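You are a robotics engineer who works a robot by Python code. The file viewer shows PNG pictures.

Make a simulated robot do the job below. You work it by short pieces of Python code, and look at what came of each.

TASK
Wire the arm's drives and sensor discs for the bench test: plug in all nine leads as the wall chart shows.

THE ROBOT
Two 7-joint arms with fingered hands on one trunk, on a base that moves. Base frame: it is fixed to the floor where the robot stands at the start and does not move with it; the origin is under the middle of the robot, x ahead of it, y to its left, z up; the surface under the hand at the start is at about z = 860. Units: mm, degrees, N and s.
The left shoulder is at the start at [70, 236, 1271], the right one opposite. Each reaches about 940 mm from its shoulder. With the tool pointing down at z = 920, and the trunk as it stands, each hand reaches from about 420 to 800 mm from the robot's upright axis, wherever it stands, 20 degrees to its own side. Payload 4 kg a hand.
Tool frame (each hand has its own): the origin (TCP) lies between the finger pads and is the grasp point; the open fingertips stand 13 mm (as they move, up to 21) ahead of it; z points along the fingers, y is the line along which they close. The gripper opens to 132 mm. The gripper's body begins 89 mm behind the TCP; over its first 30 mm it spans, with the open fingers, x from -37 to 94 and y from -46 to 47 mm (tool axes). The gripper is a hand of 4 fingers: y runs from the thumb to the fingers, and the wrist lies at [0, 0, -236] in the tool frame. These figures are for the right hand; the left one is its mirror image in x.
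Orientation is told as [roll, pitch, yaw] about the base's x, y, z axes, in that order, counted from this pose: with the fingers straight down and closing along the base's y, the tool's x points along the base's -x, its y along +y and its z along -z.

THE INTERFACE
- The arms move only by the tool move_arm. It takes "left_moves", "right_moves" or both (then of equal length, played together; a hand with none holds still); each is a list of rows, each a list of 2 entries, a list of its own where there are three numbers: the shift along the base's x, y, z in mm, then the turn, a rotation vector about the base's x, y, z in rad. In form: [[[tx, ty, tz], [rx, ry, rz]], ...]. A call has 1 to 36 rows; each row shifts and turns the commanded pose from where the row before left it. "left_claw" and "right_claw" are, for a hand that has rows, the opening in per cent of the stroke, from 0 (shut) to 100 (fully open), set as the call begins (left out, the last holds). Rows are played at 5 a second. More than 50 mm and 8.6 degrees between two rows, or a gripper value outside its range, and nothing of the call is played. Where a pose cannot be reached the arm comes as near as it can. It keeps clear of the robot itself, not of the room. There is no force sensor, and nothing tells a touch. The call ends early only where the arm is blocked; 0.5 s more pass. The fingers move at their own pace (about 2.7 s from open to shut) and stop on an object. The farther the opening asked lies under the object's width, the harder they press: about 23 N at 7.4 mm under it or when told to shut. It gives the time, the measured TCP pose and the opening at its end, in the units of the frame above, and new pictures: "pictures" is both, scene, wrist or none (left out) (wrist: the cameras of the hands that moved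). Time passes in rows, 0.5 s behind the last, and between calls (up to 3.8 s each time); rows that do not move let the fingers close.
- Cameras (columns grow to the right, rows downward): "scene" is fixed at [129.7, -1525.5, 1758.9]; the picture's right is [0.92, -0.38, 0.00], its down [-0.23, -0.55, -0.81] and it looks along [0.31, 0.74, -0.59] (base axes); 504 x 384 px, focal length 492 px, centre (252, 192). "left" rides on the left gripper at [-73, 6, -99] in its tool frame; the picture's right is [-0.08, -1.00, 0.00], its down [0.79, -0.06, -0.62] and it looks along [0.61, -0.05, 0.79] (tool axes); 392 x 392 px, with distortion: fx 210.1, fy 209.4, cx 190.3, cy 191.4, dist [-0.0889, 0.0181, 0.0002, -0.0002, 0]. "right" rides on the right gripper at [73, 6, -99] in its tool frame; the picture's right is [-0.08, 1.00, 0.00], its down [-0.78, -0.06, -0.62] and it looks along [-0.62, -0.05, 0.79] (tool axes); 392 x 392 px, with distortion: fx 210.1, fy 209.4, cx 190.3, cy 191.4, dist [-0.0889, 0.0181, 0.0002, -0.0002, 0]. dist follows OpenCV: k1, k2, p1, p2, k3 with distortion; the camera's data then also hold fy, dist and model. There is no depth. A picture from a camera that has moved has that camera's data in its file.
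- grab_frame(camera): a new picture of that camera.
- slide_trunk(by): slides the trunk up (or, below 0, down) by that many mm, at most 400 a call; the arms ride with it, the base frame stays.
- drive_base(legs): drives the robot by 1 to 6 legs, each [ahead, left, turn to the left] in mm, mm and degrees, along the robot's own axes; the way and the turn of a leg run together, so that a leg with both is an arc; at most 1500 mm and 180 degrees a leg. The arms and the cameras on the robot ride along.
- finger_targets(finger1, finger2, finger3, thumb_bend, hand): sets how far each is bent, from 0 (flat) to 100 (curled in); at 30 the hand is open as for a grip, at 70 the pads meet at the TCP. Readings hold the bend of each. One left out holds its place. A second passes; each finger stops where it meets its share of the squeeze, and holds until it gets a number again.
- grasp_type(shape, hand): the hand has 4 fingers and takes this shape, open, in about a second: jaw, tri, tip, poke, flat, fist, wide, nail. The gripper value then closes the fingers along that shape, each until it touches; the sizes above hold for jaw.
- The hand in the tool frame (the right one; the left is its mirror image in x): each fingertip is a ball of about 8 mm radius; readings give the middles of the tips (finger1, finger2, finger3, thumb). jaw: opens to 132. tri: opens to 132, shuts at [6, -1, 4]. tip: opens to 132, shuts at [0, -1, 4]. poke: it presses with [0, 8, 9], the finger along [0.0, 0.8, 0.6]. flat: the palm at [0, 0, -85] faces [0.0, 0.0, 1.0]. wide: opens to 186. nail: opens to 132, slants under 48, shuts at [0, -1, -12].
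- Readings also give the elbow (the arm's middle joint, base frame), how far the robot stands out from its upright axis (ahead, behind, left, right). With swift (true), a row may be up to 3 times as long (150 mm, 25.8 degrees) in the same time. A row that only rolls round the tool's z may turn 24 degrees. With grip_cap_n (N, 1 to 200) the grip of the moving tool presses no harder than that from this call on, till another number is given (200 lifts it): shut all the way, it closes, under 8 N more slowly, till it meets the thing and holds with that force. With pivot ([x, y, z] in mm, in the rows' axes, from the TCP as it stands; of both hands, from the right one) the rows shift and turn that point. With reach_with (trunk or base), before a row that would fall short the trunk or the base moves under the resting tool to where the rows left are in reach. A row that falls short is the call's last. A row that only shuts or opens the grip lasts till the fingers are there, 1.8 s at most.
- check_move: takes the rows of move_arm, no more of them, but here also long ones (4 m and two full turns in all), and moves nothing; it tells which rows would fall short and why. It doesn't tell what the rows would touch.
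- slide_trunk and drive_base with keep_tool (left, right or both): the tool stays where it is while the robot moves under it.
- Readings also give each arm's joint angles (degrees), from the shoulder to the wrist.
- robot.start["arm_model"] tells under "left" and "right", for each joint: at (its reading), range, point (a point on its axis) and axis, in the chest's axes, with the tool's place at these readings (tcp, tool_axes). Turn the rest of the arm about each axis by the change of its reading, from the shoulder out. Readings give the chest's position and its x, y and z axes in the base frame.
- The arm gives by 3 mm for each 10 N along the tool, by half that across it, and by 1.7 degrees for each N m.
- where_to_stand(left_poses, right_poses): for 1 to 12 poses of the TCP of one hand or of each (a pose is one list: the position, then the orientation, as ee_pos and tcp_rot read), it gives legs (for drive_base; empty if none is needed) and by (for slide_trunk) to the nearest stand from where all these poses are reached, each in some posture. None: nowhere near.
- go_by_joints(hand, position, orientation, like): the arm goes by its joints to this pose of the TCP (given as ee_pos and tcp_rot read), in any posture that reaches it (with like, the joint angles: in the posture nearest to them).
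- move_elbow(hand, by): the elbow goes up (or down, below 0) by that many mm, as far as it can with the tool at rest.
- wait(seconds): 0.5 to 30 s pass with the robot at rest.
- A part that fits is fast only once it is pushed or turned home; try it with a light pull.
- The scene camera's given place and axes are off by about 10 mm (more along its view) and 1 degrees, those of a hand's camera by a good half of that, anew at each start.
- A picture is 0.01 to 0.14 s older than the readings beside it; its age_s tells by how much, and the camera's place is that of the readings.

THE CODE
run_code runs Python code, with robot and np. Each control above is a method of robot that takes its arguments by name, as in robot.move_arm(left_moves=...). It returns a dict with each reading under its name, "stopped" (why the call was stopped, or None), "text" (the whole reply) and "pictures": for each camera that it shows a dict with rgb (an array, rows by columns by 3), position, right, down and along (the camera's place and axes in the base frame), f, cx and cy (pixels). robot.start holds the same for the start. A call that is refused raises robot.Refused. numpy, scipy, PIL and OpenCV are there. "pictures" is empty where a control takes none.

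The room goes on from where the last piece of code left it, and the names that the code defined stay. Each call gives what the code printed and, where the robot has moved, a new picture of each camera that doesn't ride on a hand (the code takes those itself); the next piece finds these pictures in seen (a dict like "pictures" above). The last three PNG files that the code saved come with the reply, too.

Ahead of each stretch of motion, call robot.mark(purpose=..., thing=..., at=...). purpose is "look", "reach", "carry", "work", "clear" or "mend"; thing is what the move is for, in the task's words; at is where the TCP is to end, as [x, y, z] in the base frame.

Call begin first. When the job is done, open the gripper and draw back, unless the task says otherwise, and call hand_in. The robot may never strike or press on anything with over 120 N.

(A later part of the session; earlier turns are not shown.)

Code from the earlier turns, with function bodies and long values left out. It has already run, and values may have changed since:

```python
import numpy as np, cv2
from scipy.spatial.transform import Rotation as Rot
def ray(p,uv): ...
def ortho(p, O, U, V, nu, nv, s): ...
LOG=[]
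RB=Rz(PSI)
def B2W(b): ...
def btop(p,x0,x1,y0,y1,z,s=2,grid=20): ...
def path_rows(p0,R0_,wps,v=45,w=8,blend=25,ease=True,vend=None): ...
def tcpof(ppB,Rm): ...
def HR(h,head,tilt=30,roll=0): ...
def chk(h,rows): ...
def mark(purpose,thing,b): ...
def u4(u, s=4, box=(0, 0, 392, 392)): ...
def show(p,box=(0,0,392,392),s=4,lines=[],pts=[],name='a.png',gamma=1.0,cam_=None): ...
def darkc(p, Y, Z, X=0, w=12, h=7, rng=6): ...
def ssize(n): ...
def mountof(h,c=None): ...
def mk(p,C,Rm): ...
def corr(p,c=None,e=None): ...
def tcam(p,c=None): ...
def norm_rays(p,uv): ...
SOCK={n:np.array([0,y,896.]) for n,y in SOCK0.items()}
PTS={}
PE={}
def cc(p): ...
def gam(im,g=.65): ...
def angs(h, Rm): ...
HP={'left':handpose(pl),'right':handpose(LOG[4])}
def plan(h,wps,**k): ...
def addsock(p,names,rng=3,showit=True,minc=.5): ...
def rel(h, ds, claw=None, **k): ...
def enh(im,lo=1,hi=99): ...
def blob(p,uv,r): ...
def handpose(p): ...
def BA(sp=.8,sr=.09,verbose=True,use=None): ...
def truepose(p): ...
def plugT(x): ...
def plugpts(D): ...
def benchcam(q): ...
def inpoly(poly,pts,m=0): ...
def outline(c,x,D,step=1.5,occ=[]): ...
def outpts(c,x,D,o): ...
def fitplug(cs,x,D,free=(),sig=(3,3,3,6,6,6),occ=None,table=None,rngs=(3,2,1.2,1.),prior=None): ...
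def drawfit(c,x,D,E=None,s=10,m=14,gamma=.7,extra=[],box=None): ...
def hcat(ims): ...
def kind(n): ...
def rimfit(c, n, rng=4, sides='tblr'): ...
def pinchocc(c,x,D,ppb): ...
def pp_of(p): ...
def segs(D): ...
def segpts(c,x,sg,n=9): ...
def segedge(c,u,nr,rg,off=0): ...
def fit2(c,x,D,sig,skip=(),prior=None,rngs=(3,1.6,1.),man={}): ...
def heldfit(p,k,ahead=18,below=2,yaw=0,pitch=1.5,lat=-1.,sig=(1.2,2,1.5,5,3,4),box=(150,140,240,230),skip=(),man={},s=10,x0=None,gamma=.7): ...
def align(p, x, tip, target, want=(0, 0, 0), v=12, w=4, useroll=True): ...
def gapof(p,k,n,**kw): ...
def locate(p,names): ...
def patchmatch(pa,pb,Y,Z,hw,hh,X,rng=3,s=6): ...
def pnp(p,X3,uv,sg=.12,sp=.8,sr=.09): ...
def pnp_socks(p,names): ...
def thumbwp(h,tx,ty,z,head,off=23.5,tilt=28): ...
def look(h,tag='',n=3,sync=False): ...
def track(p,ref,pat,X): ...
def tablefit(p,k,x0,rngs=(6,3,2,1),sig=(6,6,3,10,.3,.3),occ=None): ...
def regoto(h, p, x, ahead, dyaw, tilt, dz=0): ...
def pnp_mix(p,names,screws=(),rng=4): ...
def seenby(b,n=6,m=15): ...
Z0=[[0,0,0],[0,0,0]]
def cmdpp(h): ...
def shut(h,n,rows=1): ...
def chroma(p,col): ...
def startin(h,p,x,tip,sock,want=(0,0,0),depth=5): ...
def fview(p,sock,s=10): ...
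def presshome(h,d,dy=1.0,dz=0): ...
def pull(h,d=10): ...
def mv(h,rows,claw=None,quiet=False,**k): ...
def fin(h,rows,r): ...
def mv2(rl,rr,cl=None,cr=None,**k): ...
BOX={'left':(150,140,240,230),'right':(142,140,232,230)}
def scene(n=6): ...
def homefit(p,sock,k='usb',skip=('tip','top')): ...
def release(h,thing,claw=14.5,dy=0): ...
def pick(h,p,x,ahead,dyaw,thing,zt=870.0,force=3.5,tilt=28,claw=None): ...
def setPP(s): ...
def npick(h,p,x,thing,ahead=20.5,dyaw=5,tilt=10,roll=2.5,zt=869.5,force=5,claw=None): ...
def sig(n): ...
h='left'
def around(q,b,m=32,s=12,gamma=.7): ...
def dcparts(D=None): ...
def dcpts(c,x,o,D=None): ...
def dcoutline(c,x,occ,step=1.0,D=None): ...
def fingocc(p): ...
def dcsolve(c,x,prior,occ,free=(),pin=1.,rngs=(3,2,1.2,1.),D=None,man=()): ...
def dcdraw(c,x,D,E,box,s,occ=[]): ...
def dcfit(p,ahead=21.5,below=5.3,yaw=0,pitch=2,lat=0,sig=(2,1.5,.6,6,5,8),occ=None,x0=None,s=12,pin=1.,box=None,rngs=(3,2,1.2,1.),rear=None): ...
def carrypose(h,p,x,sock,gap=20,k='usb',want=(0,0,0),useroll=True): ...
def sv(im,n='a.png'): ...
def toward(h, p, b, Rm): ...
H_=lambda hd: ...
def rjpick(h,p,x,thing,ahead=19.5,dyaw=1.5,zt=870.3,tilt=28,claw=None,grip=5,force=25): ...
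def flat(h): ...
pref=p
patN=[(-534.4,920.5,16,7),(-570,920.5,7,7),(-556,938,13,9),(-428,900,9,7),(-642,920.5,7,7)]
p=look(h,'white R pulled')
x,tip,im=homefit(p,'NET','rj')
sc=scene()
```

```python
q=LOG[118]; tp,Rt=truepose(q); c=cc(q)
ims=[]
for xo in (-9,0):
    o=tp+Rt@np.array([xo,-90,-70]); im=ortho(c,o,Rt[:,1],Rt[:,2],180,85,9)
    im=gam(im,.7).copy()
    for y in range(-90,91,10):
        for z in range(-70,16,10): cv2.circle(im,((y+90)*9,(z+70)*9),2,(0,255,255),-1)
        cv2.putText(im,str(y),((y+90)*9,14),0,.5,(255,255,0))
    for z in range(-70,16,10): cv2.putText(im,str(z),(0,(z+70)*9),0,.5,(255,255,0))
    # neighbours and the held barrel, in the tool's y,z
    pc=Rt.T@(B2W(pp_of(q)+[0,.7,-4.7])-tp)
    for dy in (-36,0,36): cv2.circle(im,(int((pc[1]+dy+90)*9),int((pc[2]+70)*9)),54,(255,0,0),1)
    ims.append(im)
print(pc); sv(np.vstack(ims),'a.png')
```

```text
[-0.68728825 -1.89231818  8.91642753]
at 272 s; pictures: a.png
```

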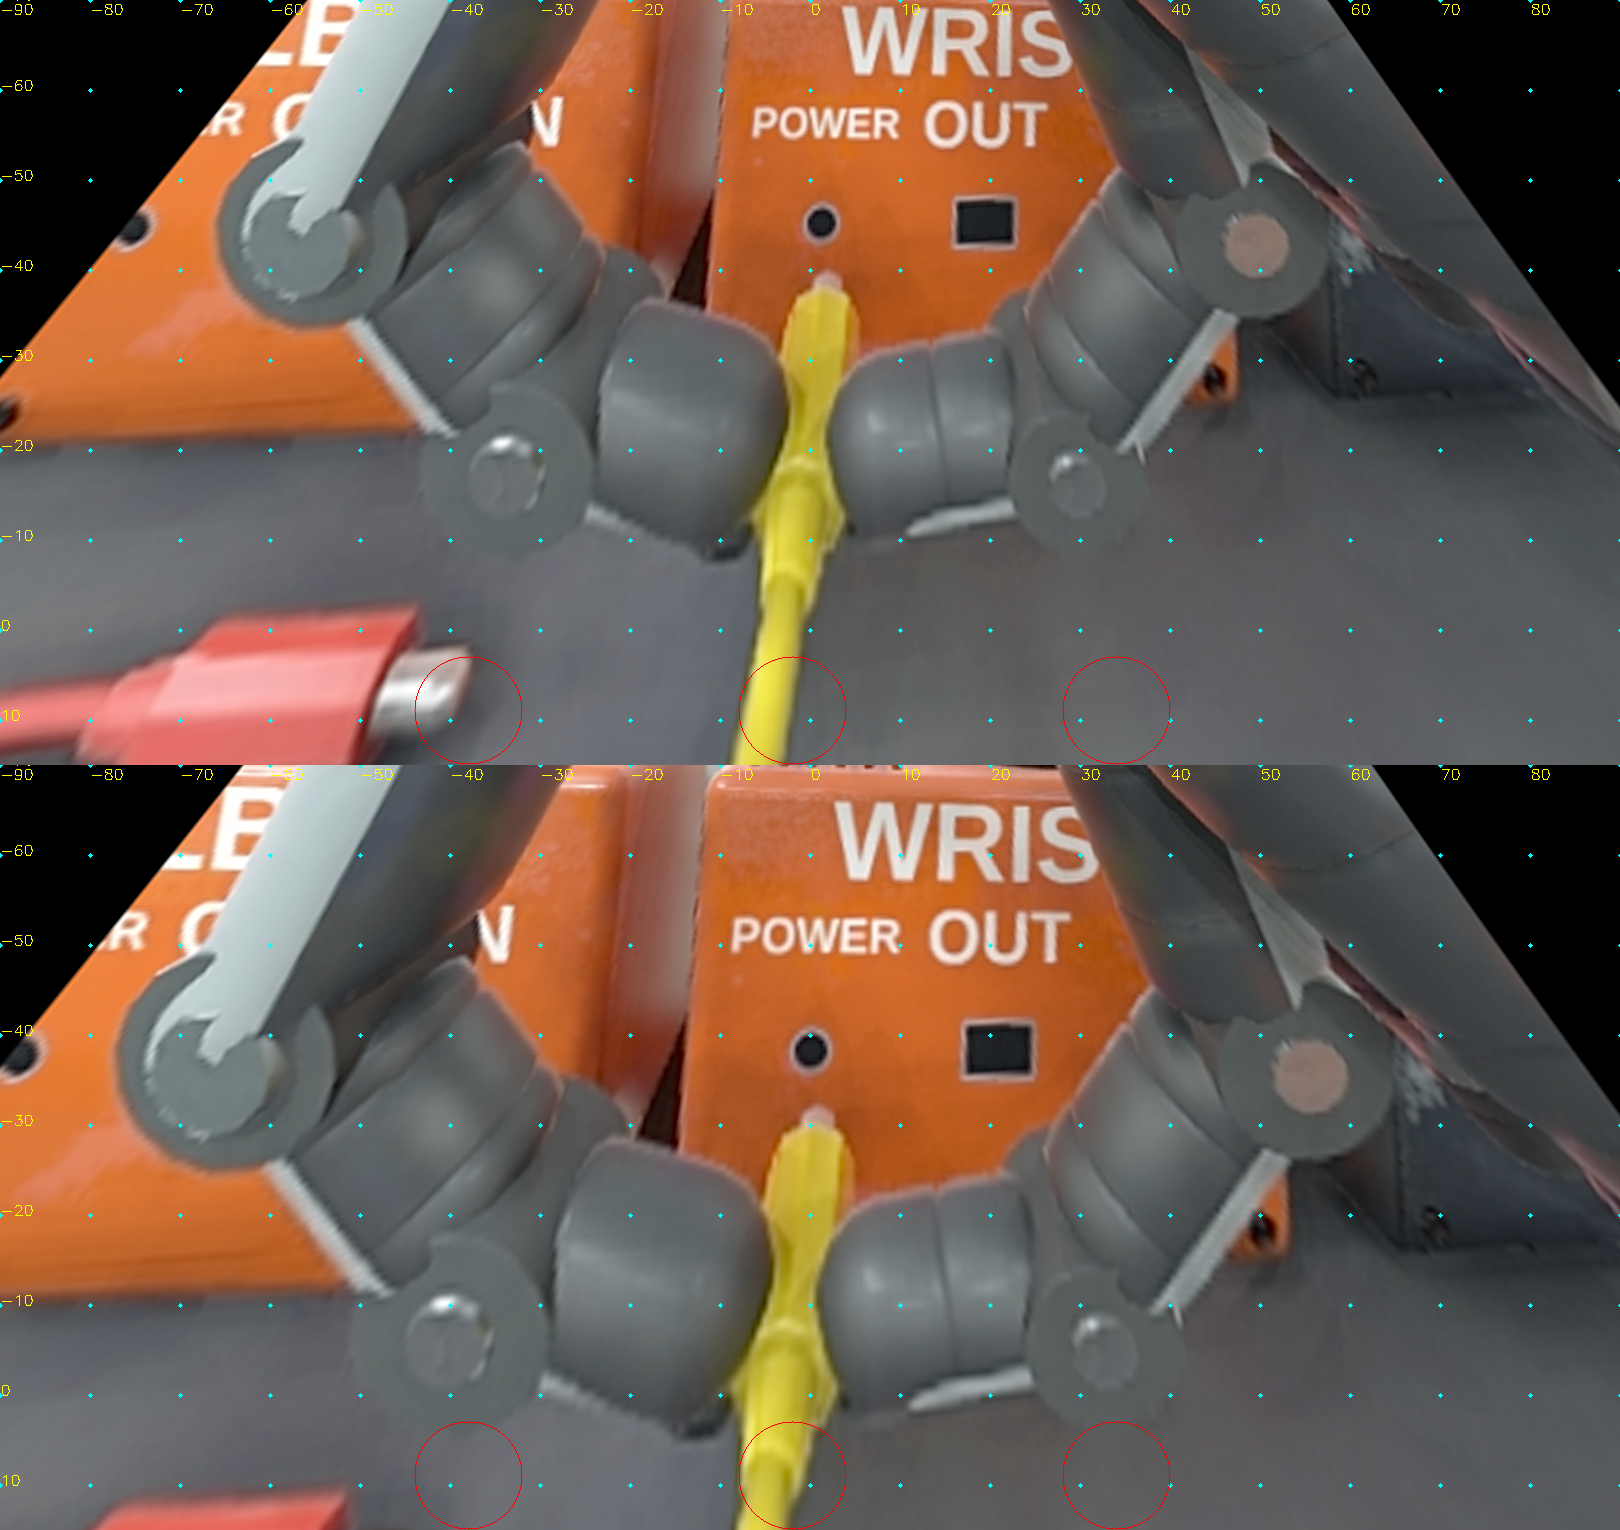

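```python
def rel_rows(ds): return [[(RB@np.array(d[:3],float)).tolist(),(RB@np.radians(d[3:6])).tolist() if len(d)>3 else [0,0,0]] for d in ds]
def after(h,rows):
    p_,R_=HP[h]
    for d,w in rows: p_=p_+np.array(d); R_=Rot.from_rotvec(w).as_matrix()@R_
    return p_,R_
def thenplan(h,rows,wps,**k): return rows+path_rows(*after(h,rows),[(tcpof(a,b),b) for a,b in wps],**k)
L_=rel_rows([(1,0,1),(-1,0,5),(-5,0,9),(-8,0,12)])
rl=thenplan('left',L_,[([-70,-500,960],HR('left',-10,28)),([-150,-260,975],HR('left',-62,28)),([-178,-150,955],HR('left',-84,28))],v=36,w=7.5,blend=25)
rr=plan('right',[([-125,-850,1020],HR('right',20,28)),([-148,-450,950],HR('right',80,28)),([-148,-345,918],HR('right',88,28)),([-148,-303,900],HR('right',89,28))],v=42,w=7.5,blend=25)
print(len(rl),len(rr))
t=robot.check_move(left_moves=rl+[Z0]*(len(rr)-len(rl)),right_moves=rr+[Z0]*(len(rl)-len(rr)))['text']; print(t)
```

```text
18 19
every row is in reach
left fingertips at the last pose, as now bent (base frame): [[501.0, -113.0, 958.0], [592.0, -138.0, 955.0], [502.0, -153.0, 981.0], [619.0, -137.0, 956.0]]
right fingertips at the last pose, as now bent (base frame): [[516.0, -308.0, 904.0], [603.0, -288.0, 900.0], [521.0, -268.0, 925.0], [641.0, -292.0, 901.0]]
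at 272 s; pictures: scene
```

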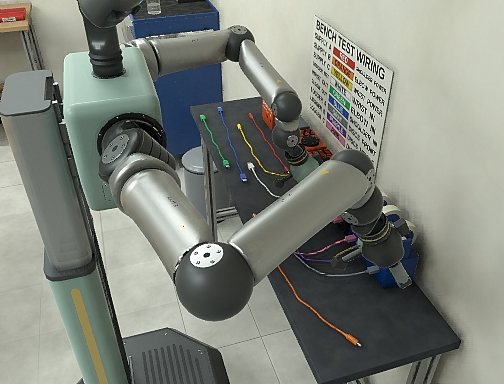

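```python
def handpts(h,p_,R_):
    s=1 if h=='right' else -1
    P_=np.array([[0,0,5],[0,-65,-35],[0,55,-35],[24,102,-12],[-24,102,-12],[0,0,-100],[s*80,6,-105],[0,0,-170],[0,0,-236]],float); rad=np.array([20,15,15,12,12,55,30,45,55])
    return p_+P_@R_.T,rad
def gaps(rl,rr):
    n=max(len(rl),len(rr)); o=[]
    for k in range(n+1):
        a,ra=handpts('left',*after('left',rl[:k])); b,rb=handpts('right',*after('right',rr[:k]))
        o.append(int((np.linalg.norm(a[:,None]-b[None],axis=2)-ra[:,None]-rb[None]).min()))
    print('gaps',o); return o
gaps(rl,rr); gaps(rl,[Z0]*3+rr)
```

```text
gaps [277, 259, 227, 193, 159, 133, 108, 96, 89, 81, 77, 76, 80, 88, 99, 109, 119, 123, 114, 105]
gaps [277, 277, 274, 270, 245, 214, 191, 180, 174, 169, 167, 169, 173, 180, 190, 201, 213, 217, 200, 168, 137, 114, 105]
at 272 s; pictures: none, as the robot has not moved
```

```python
mark('reach','white lead',[-148,-280,871])
mv2(rl,[Z0]+rr,19,19)
pl=look('left','wait'); h='right'; p=look(h,'white L pre')
a=show(p,(0,0,392,392),2,name=None,gamma=.8); b=show(pl,(0,0,392,392),2,name=None,gamma=.8); sv(hcat([a,b]),'a.png')
sv(btop(cc(p),-180,-110,-320,-220,872.9,s=12,grid=5),'b.png')
```

```text
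left t 277.1 w 25.0 [2.0, 63.0, 1.0, 62.0] cmd [-178. -150.  955.] read [-178.6 -153.2  954. ] q [104.0, 88.0, -109.0, 107.0, -72.0, 24.0, -62.0]
right t 277.1 w 25.8 [1.0, 62.0, 2.0, 62.0] cmd [-148. -303.  900.] read [-150.8 -303.6  900.3] q [95.0, -8.0, -113.0, 86.0, -39.0, 4.0, 7.0]
  pic 131 pp [-177.59 -152.26  953.66] ang [-83.93  28.09  -0.08]
  pic 132 pp [-150.64 -303.06  900.11] ang [89.01 28.04  0.17]
at 277 s; pictures: scene, a.png, b.png
```

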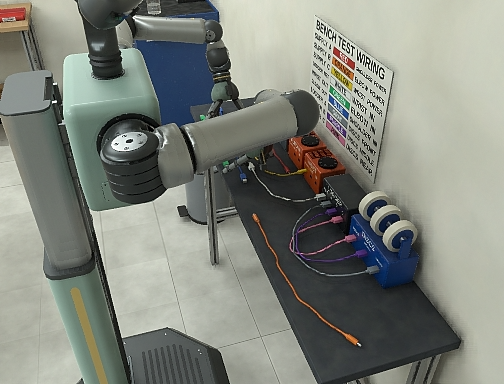

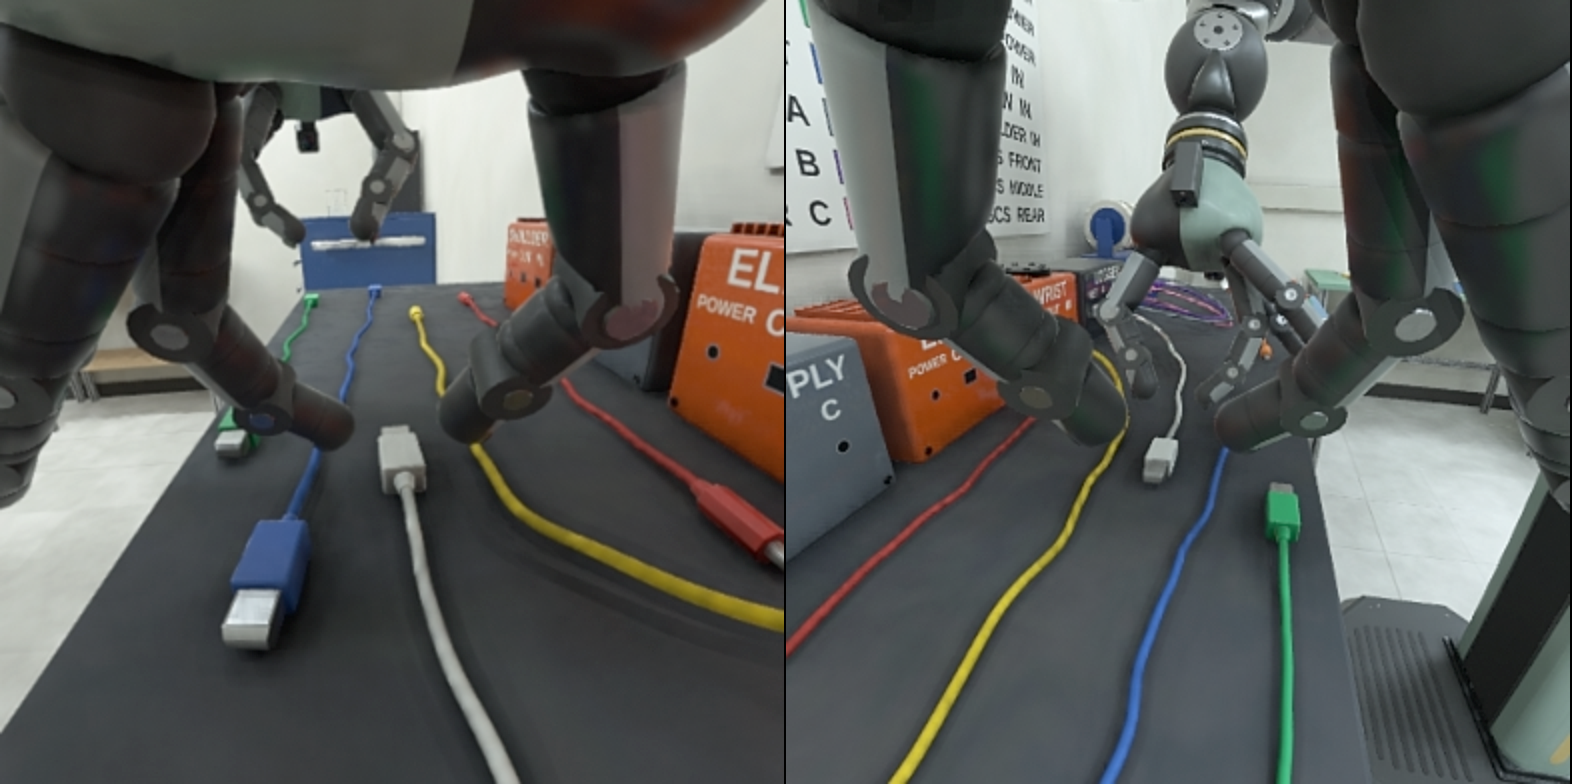

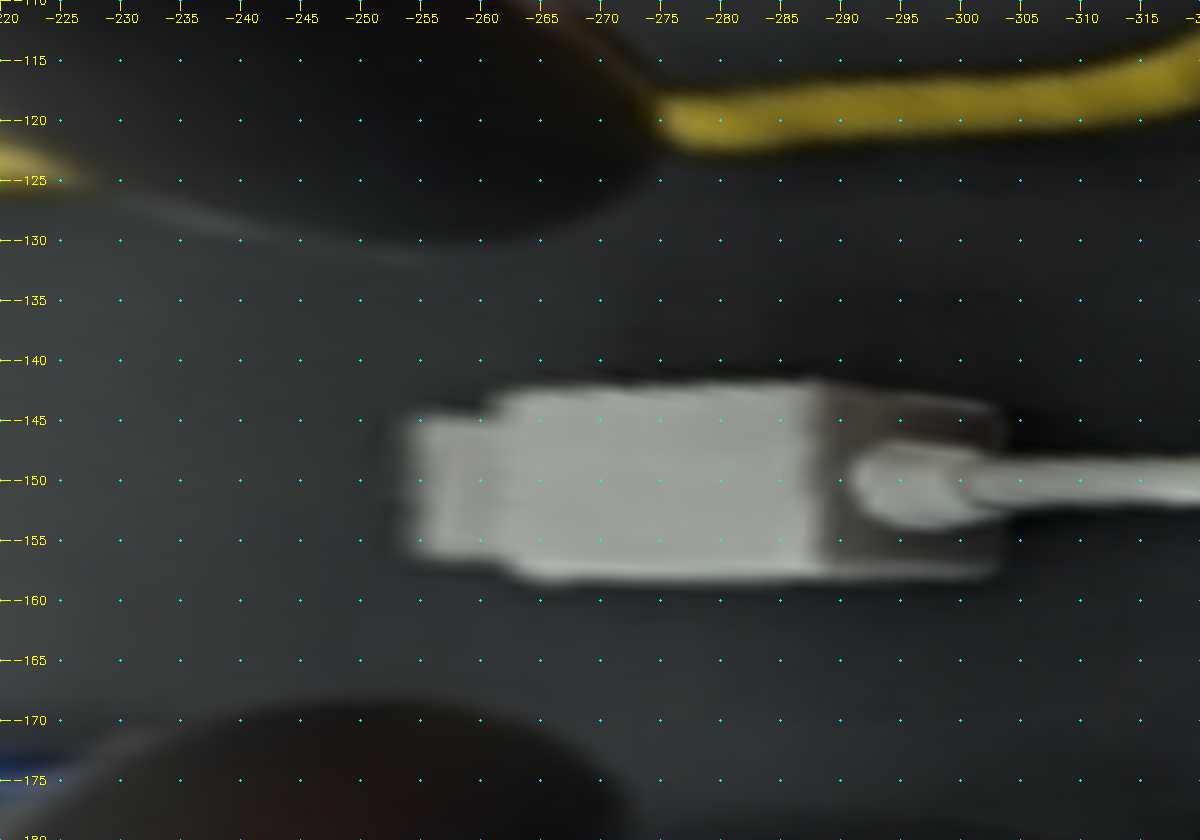

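```python
g,R2=rjpick(h,p,[-150.4,-262,866.65,91,0,0],'white lead',ahead=19.5,grip=0,zt=870.5)
p=look(h,'white L pinched')
x,tip,im=heldfit(p,'rj',ahead=20,below=4.6,yaw=-1.5,pitch=0,lat=.5,s=12,box=BOX[h],sig=(1.2,2,1,5,3,2)); sv(im,'b.png')
```

```text
regrip shift [ 1.6 21.6  0. ]
right t 278.6 w 25.8 [1.0, 62.0, 2.0, 62.0] cmd [-146.4 -281.4  870.4] read [-147.8 -280.9  871.9] q [92.0, -13.0, -116.0, 77.0, -36.0, 7.0, 2.0]
right t 280.1 w 13.1 [9.0, 68.0, 10.0, 65.0] cmd [-146.4 -281.4  870.4] read [-147.7 -281.3  871.5] q [92.0, -13.0, -116.0, 77.0, -36.0, 7.0, 2.0]
  pic 133 pp [-147.74 -281.75  870.34] ang [92.71 27.97 -0.18]
 plug [-149.04 -262.11  866.81   92.89    1.22    0.17] sd [0.13 0.67 0.3  0.42 0.37 0.85] | from pp [19.68  0.37 -3.53] tip [-149.66 -249.93  867.07]
   {'sideL': -0.13, 'botL': 0.0, 'topL': 0.05, 'tipL': -0.09, 'frL': 0.22, 'sideR': -0.14, 'botR': -0.01, 'topR': 0.06, 'tipR': 0.08, 'frR': -0.43}
at 280 s; pictures: scene, b.png
```

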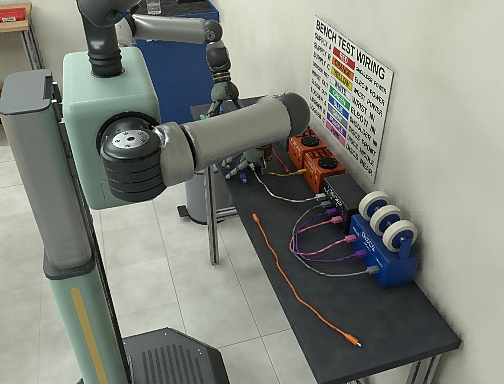

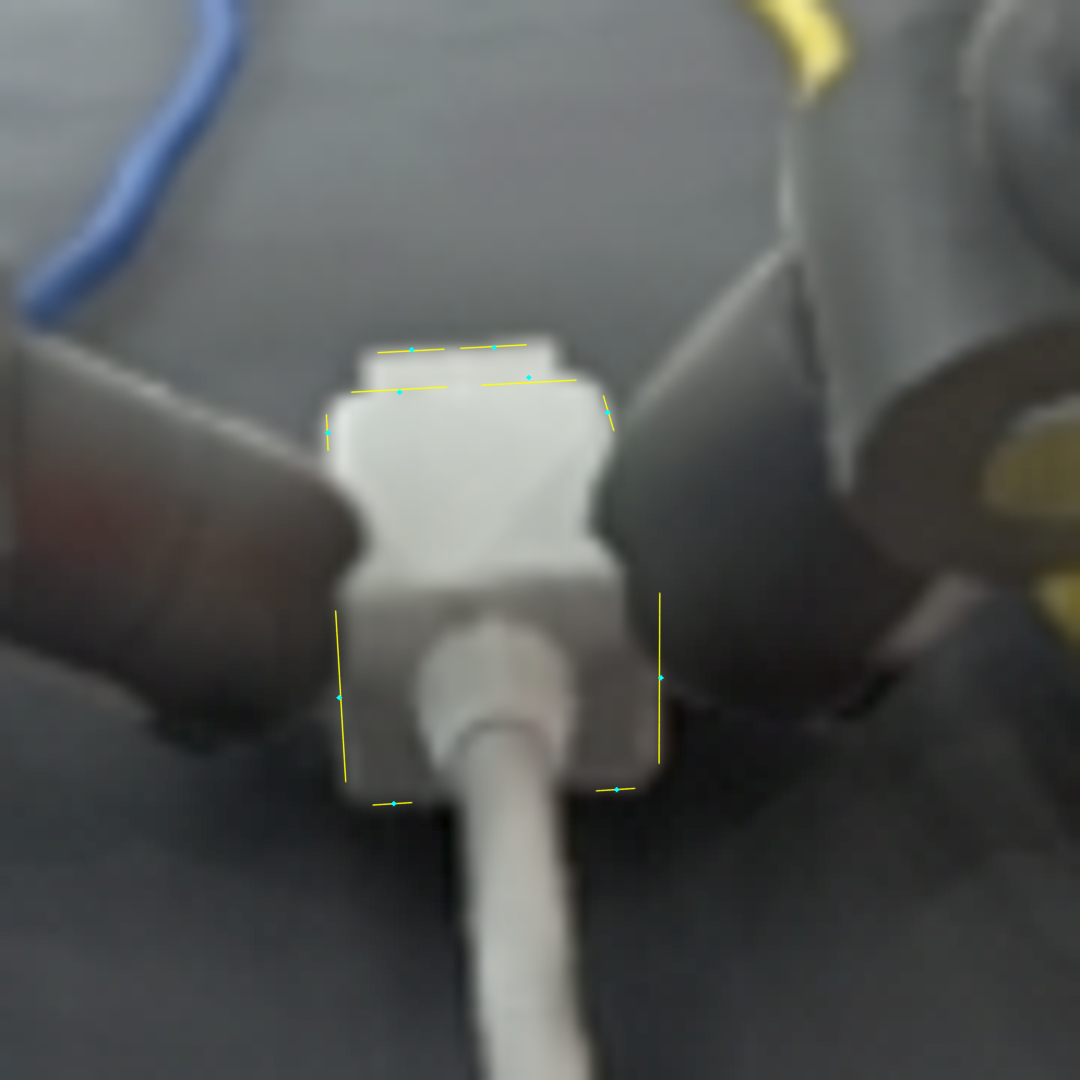

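```python
g,R2=carrypose(h,p,x,'WR_IN',20,'rj',want=(1,0,0)); print(g,angs(h,R2))
mark('carry','white lead to WRIST IN',g)
flat(h); p0=cmdpp(h)
rows=plan(h,[(p0+[2,0,22],HP[h][1]),([-105,-335,930],HR(h,68,28)),([-72,-430,925],HR(h,24,27)),(g,R2)],v=26,w=7,blend=14)
chk(h,rows); mv(h,rows)
p=look(h,'white L at WR_IN'); show(p,(0,0,392,392),3,name='a.png',gamma=.8)
nm,uv=pnp_mix(p,['WR_IN','WR_OUT','NET'][:2]); print(PE[p['i']].round(2))
x,tip,im=heldfit(p,'rj',ahead=20.5,below=4.2,yaw=0,pitch=0,lat=.4,s=10,box=BOX[h],sig=(.8,2,.8,5,3,2),skip=('tip',)); sv(hcat([im,gam(fview(p,'WR_IN'),.7)]),'b.png')
```

```text
[ -54.30754976 -464.94909585  904.14564163] [ 0.81393167 26.75929947 -0.34686052]
[4.0, 68.0, 1.0, 65.0]
16 every row is in reach
right fingertips at the last pose, as now bent (base frame): [[683.0, -357.0, 906.0], [704.0, -445.0, 904.0], [722.0, -355.0, 930.0], [702.0, -473.0, 906.0]]
right t 284.8 w 100.8 [5.0, 68.0, 0.0, 65.0] cmd [ -54.3 -464.9  904.1] read [ -56.2 -464.8  904.1] q [97.0, -6.0, -111.0, 91.0, -72.0, -21.0, 96.0]
  pic 134 pp [ -56.78 -464.8   903.42] ang [ 1.14 26.83 -0.41]
  pnp {'WR_IN': [-0.0, 0.06]} sd [0.8  0.2  0.36] pp [ -56.4  -464.86  904.64]
[ 0.37 -0.09  1.22 -0.   -0.01 -0.  ]
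 plug [ -35.2  -464.59  899.84    0.26    0.77   -1.48] sd [0.66 0.14 0.3  0.44 0.78 0.89] | from pp [21.2  -0.15 -4.8 ] tip [ -23.   -464.53  900.01]
   {'sideL': 0.17, 'botL': -0.02, 'topL': 0.0, 'frL': 0.15, 'sideR': 0.21, 'botR': 0.02, 'topR': -0.01, 'frR': -0.08}
at 285 s; pictures: scene, a.png, b.png
```

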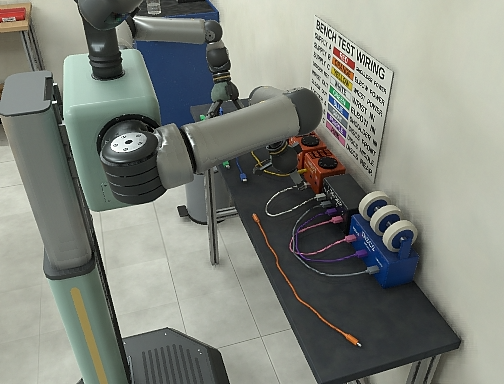

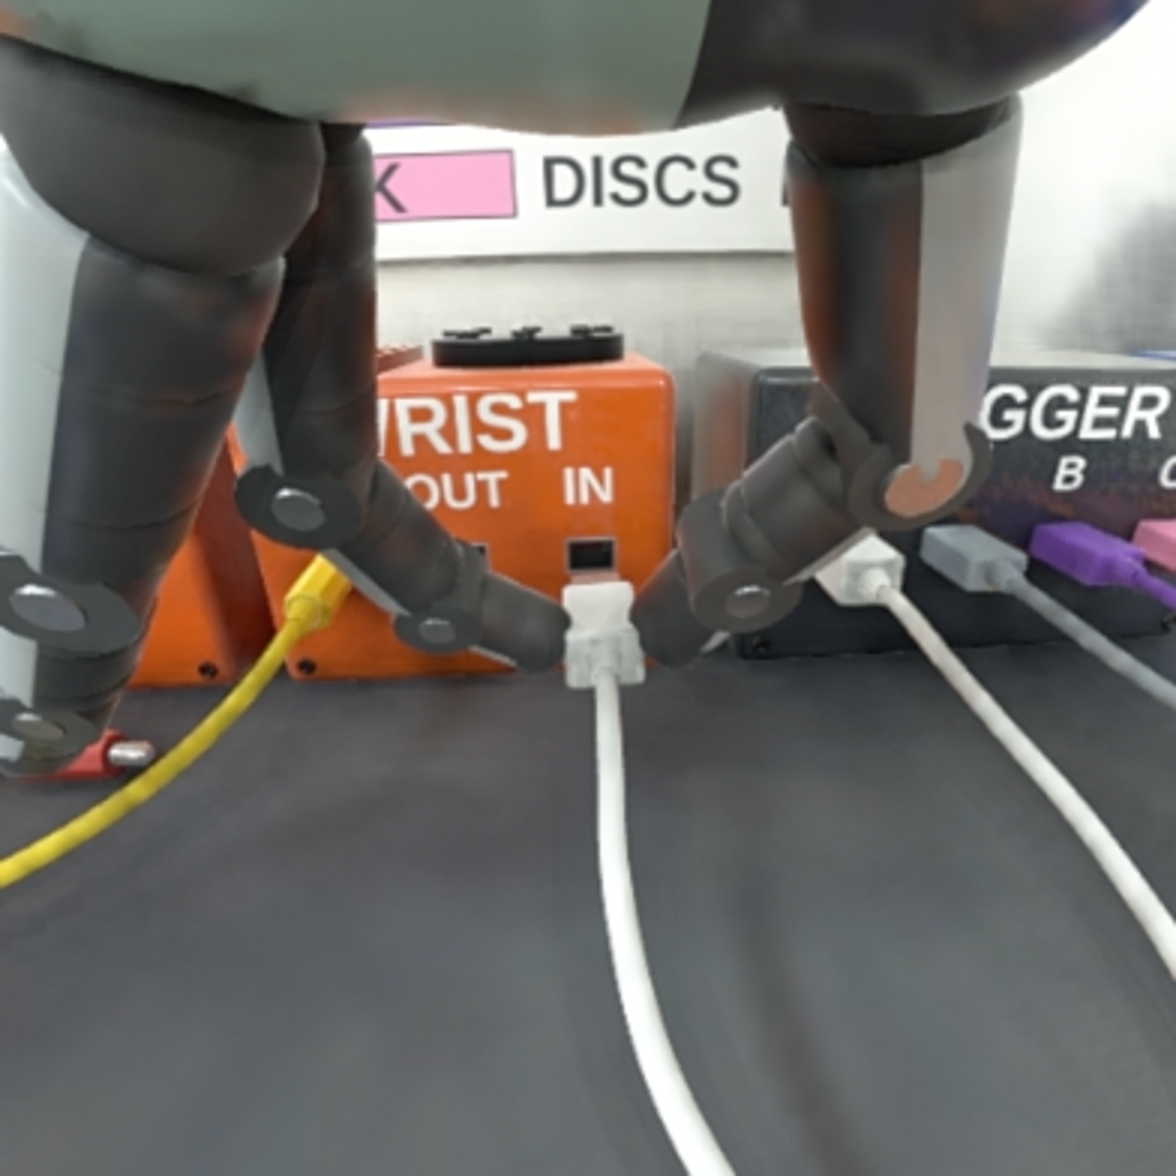

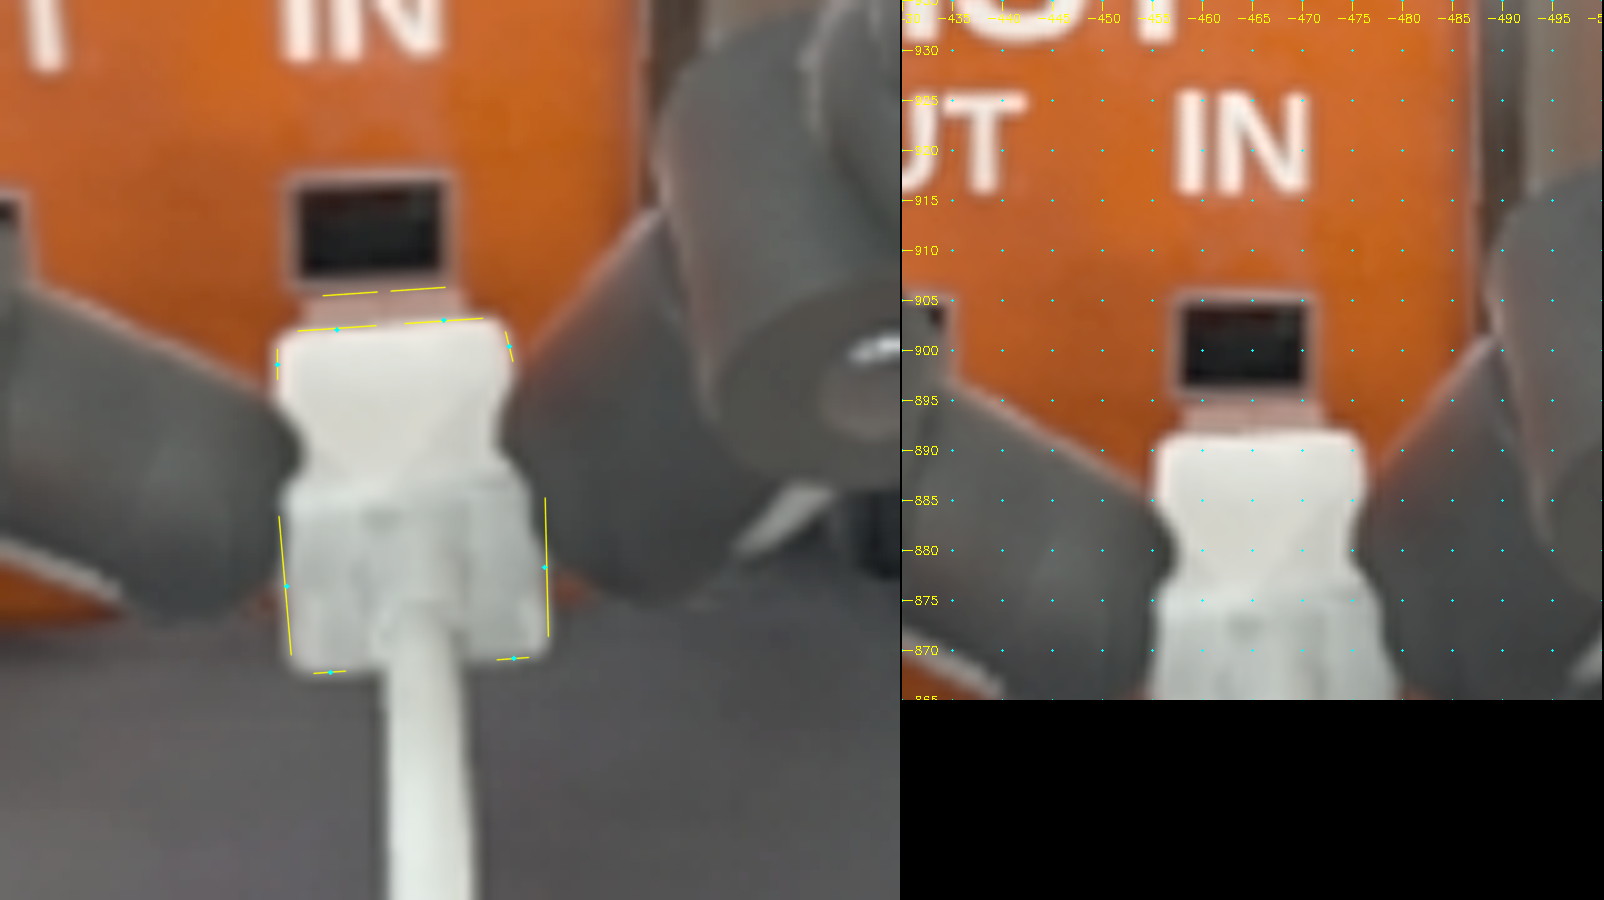

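```python
def trib(obs):
    A_=np.zeros((3,3)); b_=np.zeros(3)
    for i,u in obs:
        c=benchcam(cc(LOG[i])); d=ray(c,u); d=np.array(d[1] if isinstance(d,tuple) else d).ravel(); d/=np.linalg.norm(d); M=np.eye(3)-np.outer(d,d); A_+=M; b_+=M@c['position']
    return np.linalg.solve(A_,b_)
def screwon(i,u,X):
    c=benchcam(cc(LOG[i])); u=np.array(u,float); d=ray(c,u); d=np.array(d[1] if isinstance(d,tuple) else d).ravel(); b=c['position']+d*(X-c['position'][0])/d[0]
    u=blob(LOG[i],u,2.6*210/np.linalg.norm(b-c['position'])); d=ray(c,u); d=np.array(d[1] if isinstance(d,tuple) else d).ravel(); return c['position']+d*(X-c['position'][0])/d[0],u
for n,i,u in (('wL',127,(65,625)),('wR',127,(393,646)),('wR',118,(887,566)),('wR',119,(924,618)),('lL',118,(1003,570)),('lL',119,(1052,623)),('wL',134,(306,666)),('lL',134,(760,648)),('eR',134,(207,670)),('eL',118,(16,535))):
    print(n,i,screwon(i,u4(u,3),-2.6)[0].round(2))
```

```text
wL 127 [  -2.6  -375.83  867.83]
wR 127 [  -2.6  -480.52  868.11]
wR 118 [  -2.6  -480.11  867.61]
wR 119 [  -2.6  -480.47  867.22]
lL 118 [  -2.6  -516.02  867.87]
lL 119 [  -2.6  -515.56  868.71]
wL 134 [  -2.6  -375.72  867.62]
lL 134 [  -2.6  -516.83  867.04]
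eR 134 [  -2.6  -344.36  867.83]
eL 118 [  -2.6  -240.27  867.48]
at 285 s; pictures: none, as the robot has not moved
```

```python
for n,s_ in (('w','WR_OUT'),('e','EL_OUT'),('s','SH_OUT'),('p','SUP_B')):
    for t_,d in (('L',52.3),('R',-52.3)): PTS[n+t_]=np.array([SOCK[s_][0],SOCK[s_][1]+d,867.75])
PTS['lL']=np.array([-2.4,-515.9,867.9])
nm,uv=pnp_mix(p,['WR_IN'],screws=('wL','lL','eR')); print(PE[p['i']].round(2))
x,tip,im=heldfit(p,'rj',ahead=21,below=4.5,yaw=0,pitch=0,lat=0,s=10,box=BOX[h],sig=(.8,2,.8,5,3,2),man={'tipL':(350,295),'tipR':(418,290),'sideR':(546,590)})
```

```text
pnp {'WR_IN': [-0.38, -0.01], 'wL': [0.36, 0.02], 'lL': [0.27, 0.43], 'eR': [-0.2, -0.29]} sd [0.33 0.21 0.2 ] pp [ -55.07 -464.66  904.2 ]
[ 1.71  0.01  0.78 -0.12 -0.01  0.1 ]
 plug [ -33.86 -464.33  899.33    0.53    0.52   -1.47] sd [0.54 0.14 0.26 0.4  0.34 0.83] | from pp [21.22 -0.13 -4.87] tip [ -21.66 -464.22  899.44]
   {'sideL': 0.1, 'botL': -0.01, 'topL': -0.03, 'tipL': 0.03, 'frL': 0.11, 'sideR': 0.15, 'botR': 0.0, 'topR': -0.05, 'tipR': -0.01, 'frR': -0.1}
at 285 s; pictures: none, as the robot has not moved
```

```python
tip=np.array([-22,-464.35,899.5]); pref=p; mark('work','white lead into WRIST IN',SOCK['WR_IN']+[-21,0,5])
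startin(h,p,x,tip,'WR_IN',want=(.5,0,-.3),depth=5)
p=look(h,'white L started')
patI=[(-464.1,920.5,9,7),(-436,920.5,8,7),(-440,938,18,9),(-606,920.5,7,7),(-600,938,18,9),(-375.8,867.8,5,5),(-516,867.8,5,5)]
track(p,pref,patI,-2.5)
x,tip,im=heldfit(p,'rj',ahead=21,below=4.9,yaw=0,pitch=0,lat=0,s=10,skip=('tip',),box=BOX[h],sig=(.8,2,.8,5,3,2)); sv(hcat([im,gam(fview(p,'WR_IN'),.7)]),'b.png')
```

```text
tip shift [15.49  0.25  0.7 ] turn [ 1.17  0.54 -0.02]
right t 286.6 w 100.8 [5.0, 68.0, 0.0, 65.0] cmd [ -29.8 -464.8  905.1] read [ -33.2 -464.1  905.6] q [96.0, -5.0, -110.0, 87.0, -69.0, -19.0, 91.0]
  pic 135 pp [ -33.44 -464.2   905.49] ang [ 1.17 26.05  0.73]
  tracked 6 rms 0.05 pp [ -31.99 -464.5   906.46]
 plug [ -10.93 -463.95  900.85    0.63   -0.87    0.91] sd [0.55 0.14 0.28 0.38 0.72 0.89] | from pp [21.07  0.09 -5.61] tip [   1.27 -463.81  900.66]
   {'sideL': 0.06, 'botL': 0.05, 'topL': -0.02, 'frL': 0.18, 'sideR': 0.06, 'botR': -0.04, 'topR': -0.01, 'frR': -0.06}
at 287 s; pictures: scene, b.png
```

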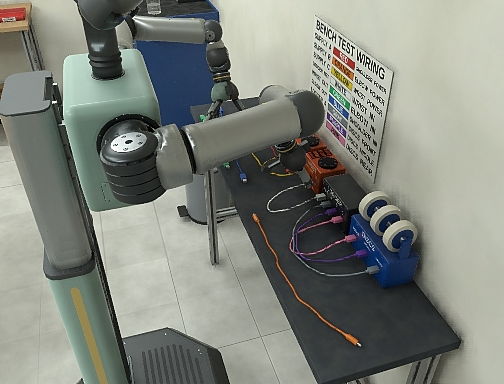

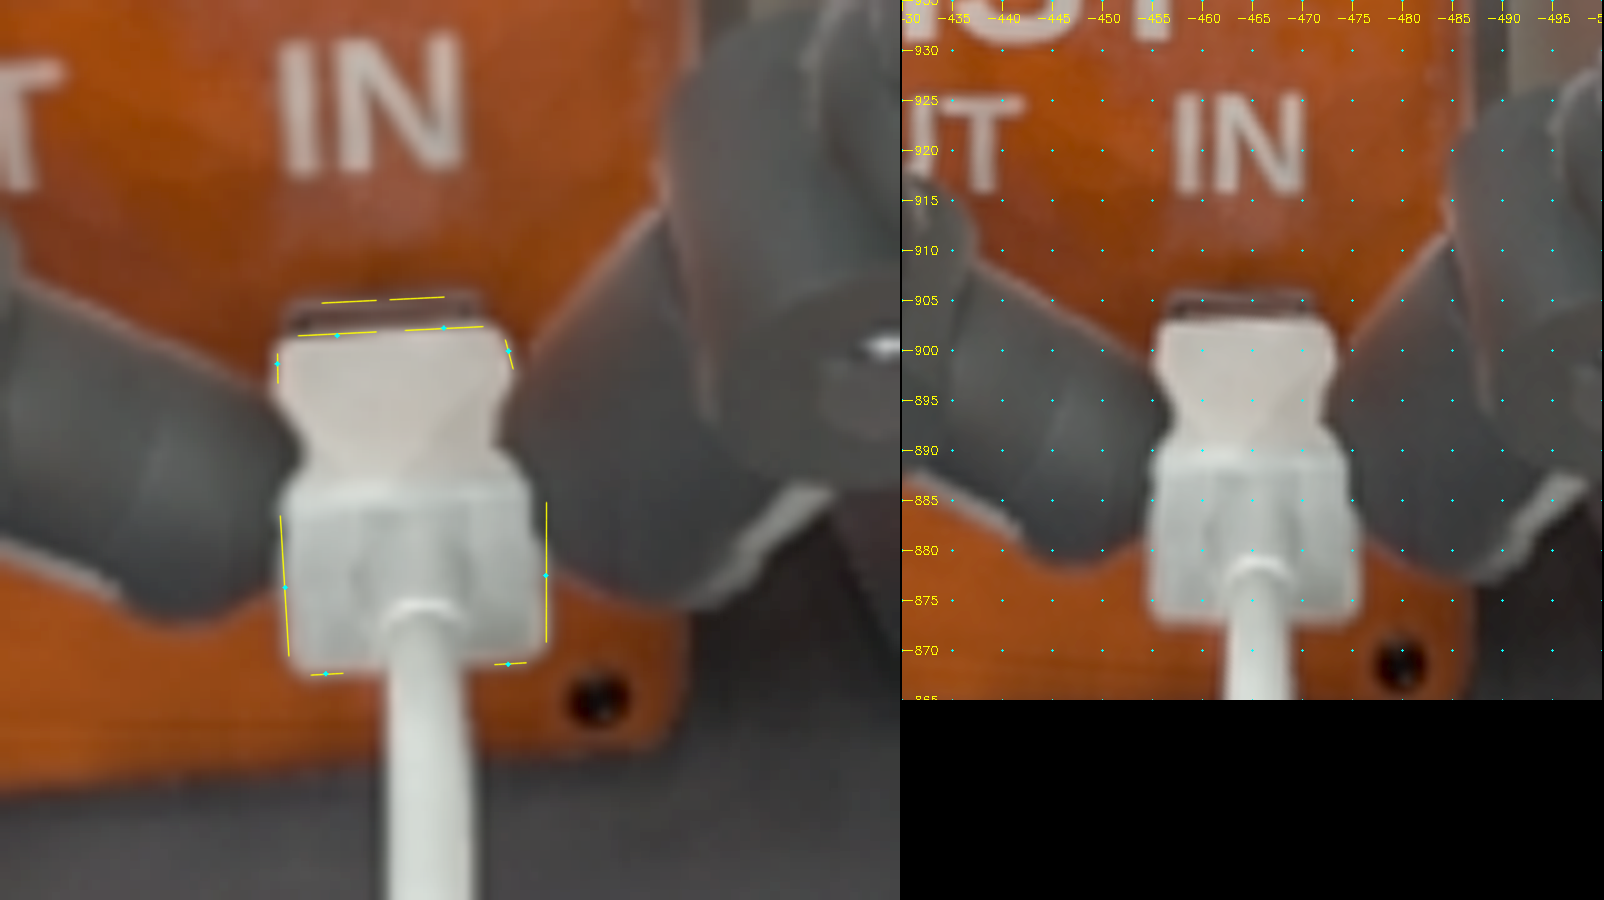

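```python
presshome(h,13,dy=.6,dz=-1.1)
p=look(h,'white L pressed'); track(p,pref,patI,-2.5)
x,tip,im=homefit(p,'WR_IN','rj'); sv(hcat([im,gam(fview(p,'WR_IN'),.7)]),'b.png')
```

```text
right t 288.5 w 100.7 [5.0, 68.0, 0.0, 65.0] cmd [ -16.8 -465.4  904. ] read [ -22.9 -463.4  903.6] q [96.0, -5.0, -111.0, 85.0, -68.0, -18.0, 88.0]
  pic 136 pp [ -22.99 -463.85  903.34] ang [ 1.2  26.    0.74]
  tracked 4 rms 0.04 pp [ -22.19 -464.56  904.73]
 plug [  -1.34 -464.09  900.21   -0.1     2.04    0.19] sd [0.49 0.79 0.14 1.86 0.83 1.39] | from pp [20.86  0.04 -4.52] tip [  10.85 -464.11  900.64]
   {'sideL': 0.02, 'botL': -0.0, 'frL': -0.04, 'sideR': 0.02, 'botR': -0.01, 'frR': -0.03}
at 289 s; pictures: scene, b.png
```

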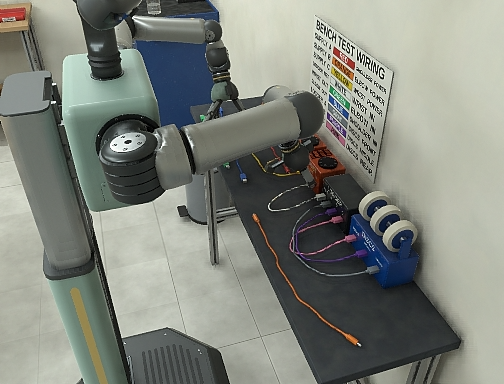

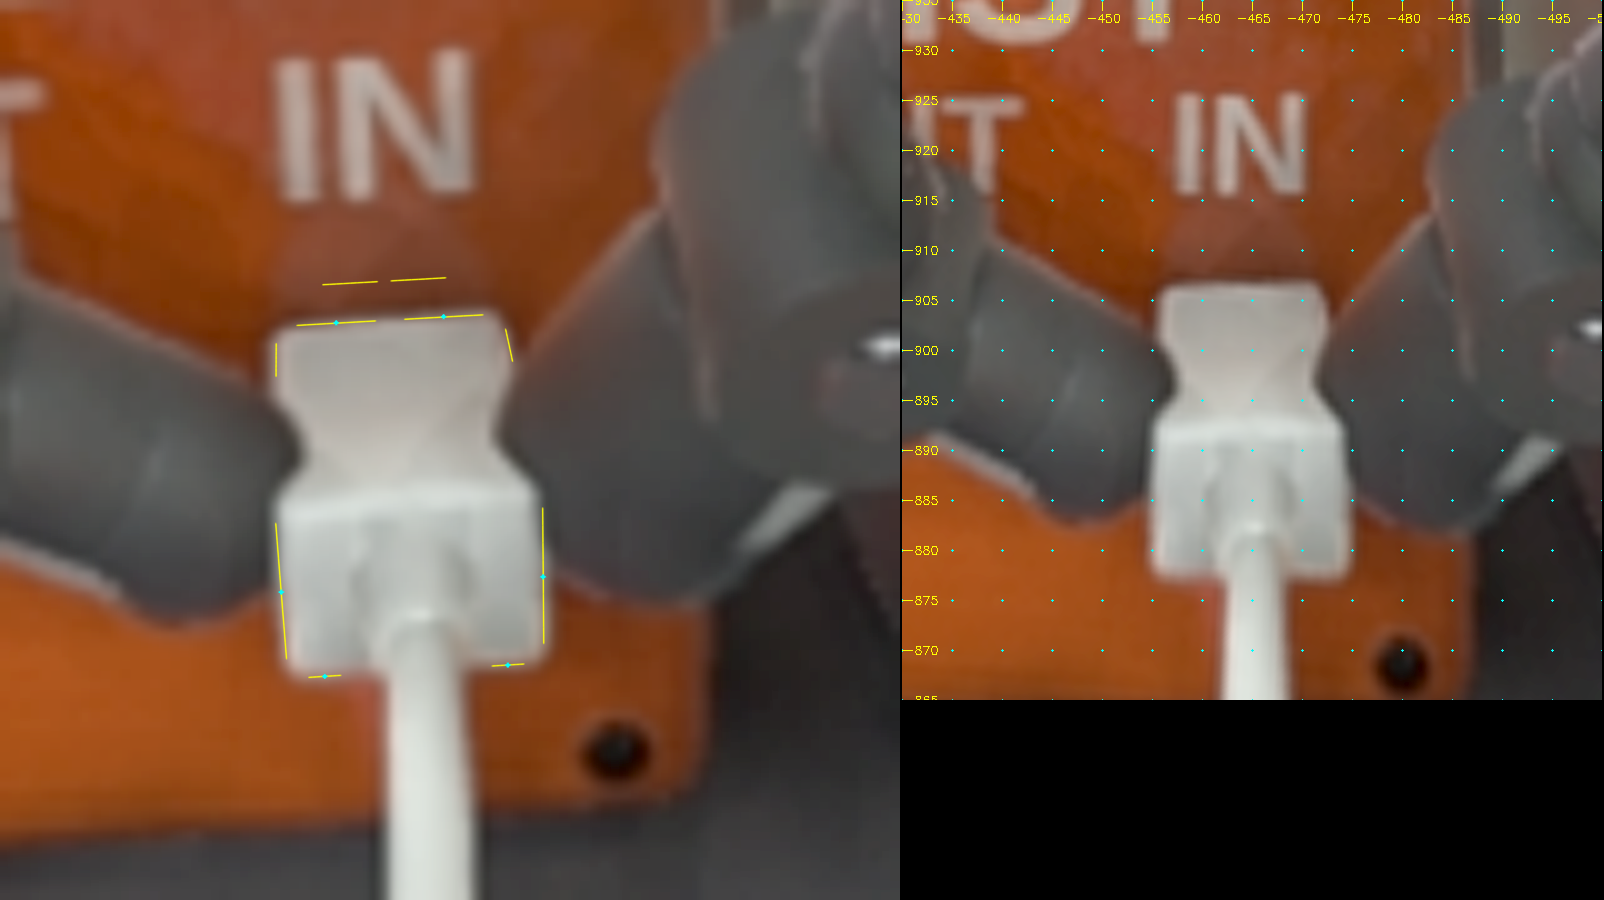

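```python
pull(h,8.5)
p=look(h,'white L pulled'); track(p,pref,patI,-2.5)
x,tip,im=homefit(p,'WR_IN','rj'); sv(hcat([im,gam(fview(p,'WR_IN'),.7)]),'b.png')
pl=look('left','wait2')
a=btop(cc(LOG[132]),-230,-160,-370,-290,872.9,s=9,grid=10); b=btop(cc(pl),-250,-160,-370,-190,872.9,s=6,grid=10); sv(gam(hcat([a,b]),.7),'a.png')
```

```text
right t 289.4 w 100.8 [5.0, 68.0, 0.0, 65.0] cmd [ -25.3 -464.4  904. ] read [ -24.6 -464.   904.5] q [96.0, -5.0, -110.0, 86.0, -68.0, -19.0, 90.0]
  pic 137 pp [ -24.61 -464.15  903.8 ] ang [ 1.08 26.25  0.8 ]
  tracked 5 rms 0.05 pp [ -23.31 -464.59  904.89]
 plug [  -0.99 -464.11  900.2     0.46    2.5    -0.53] sd [0.51 0.8  0.14 1.87 0.85 1.39] | from pp [22.32  0.04 -4.69] tip [  11.19 -464.01  900.73]
   {'sideL': 0.04, 'botL': -0.0, 'frL': 0.02, 'sideR': 0.05, 'botR': -0.01, 'frR': -0.07}
  pic 138 pp [-177.28 -152.52  953.08] ang [-83.9   28.13  -0.09]
at 289 s; pictures: scene, b.png, a.png
```

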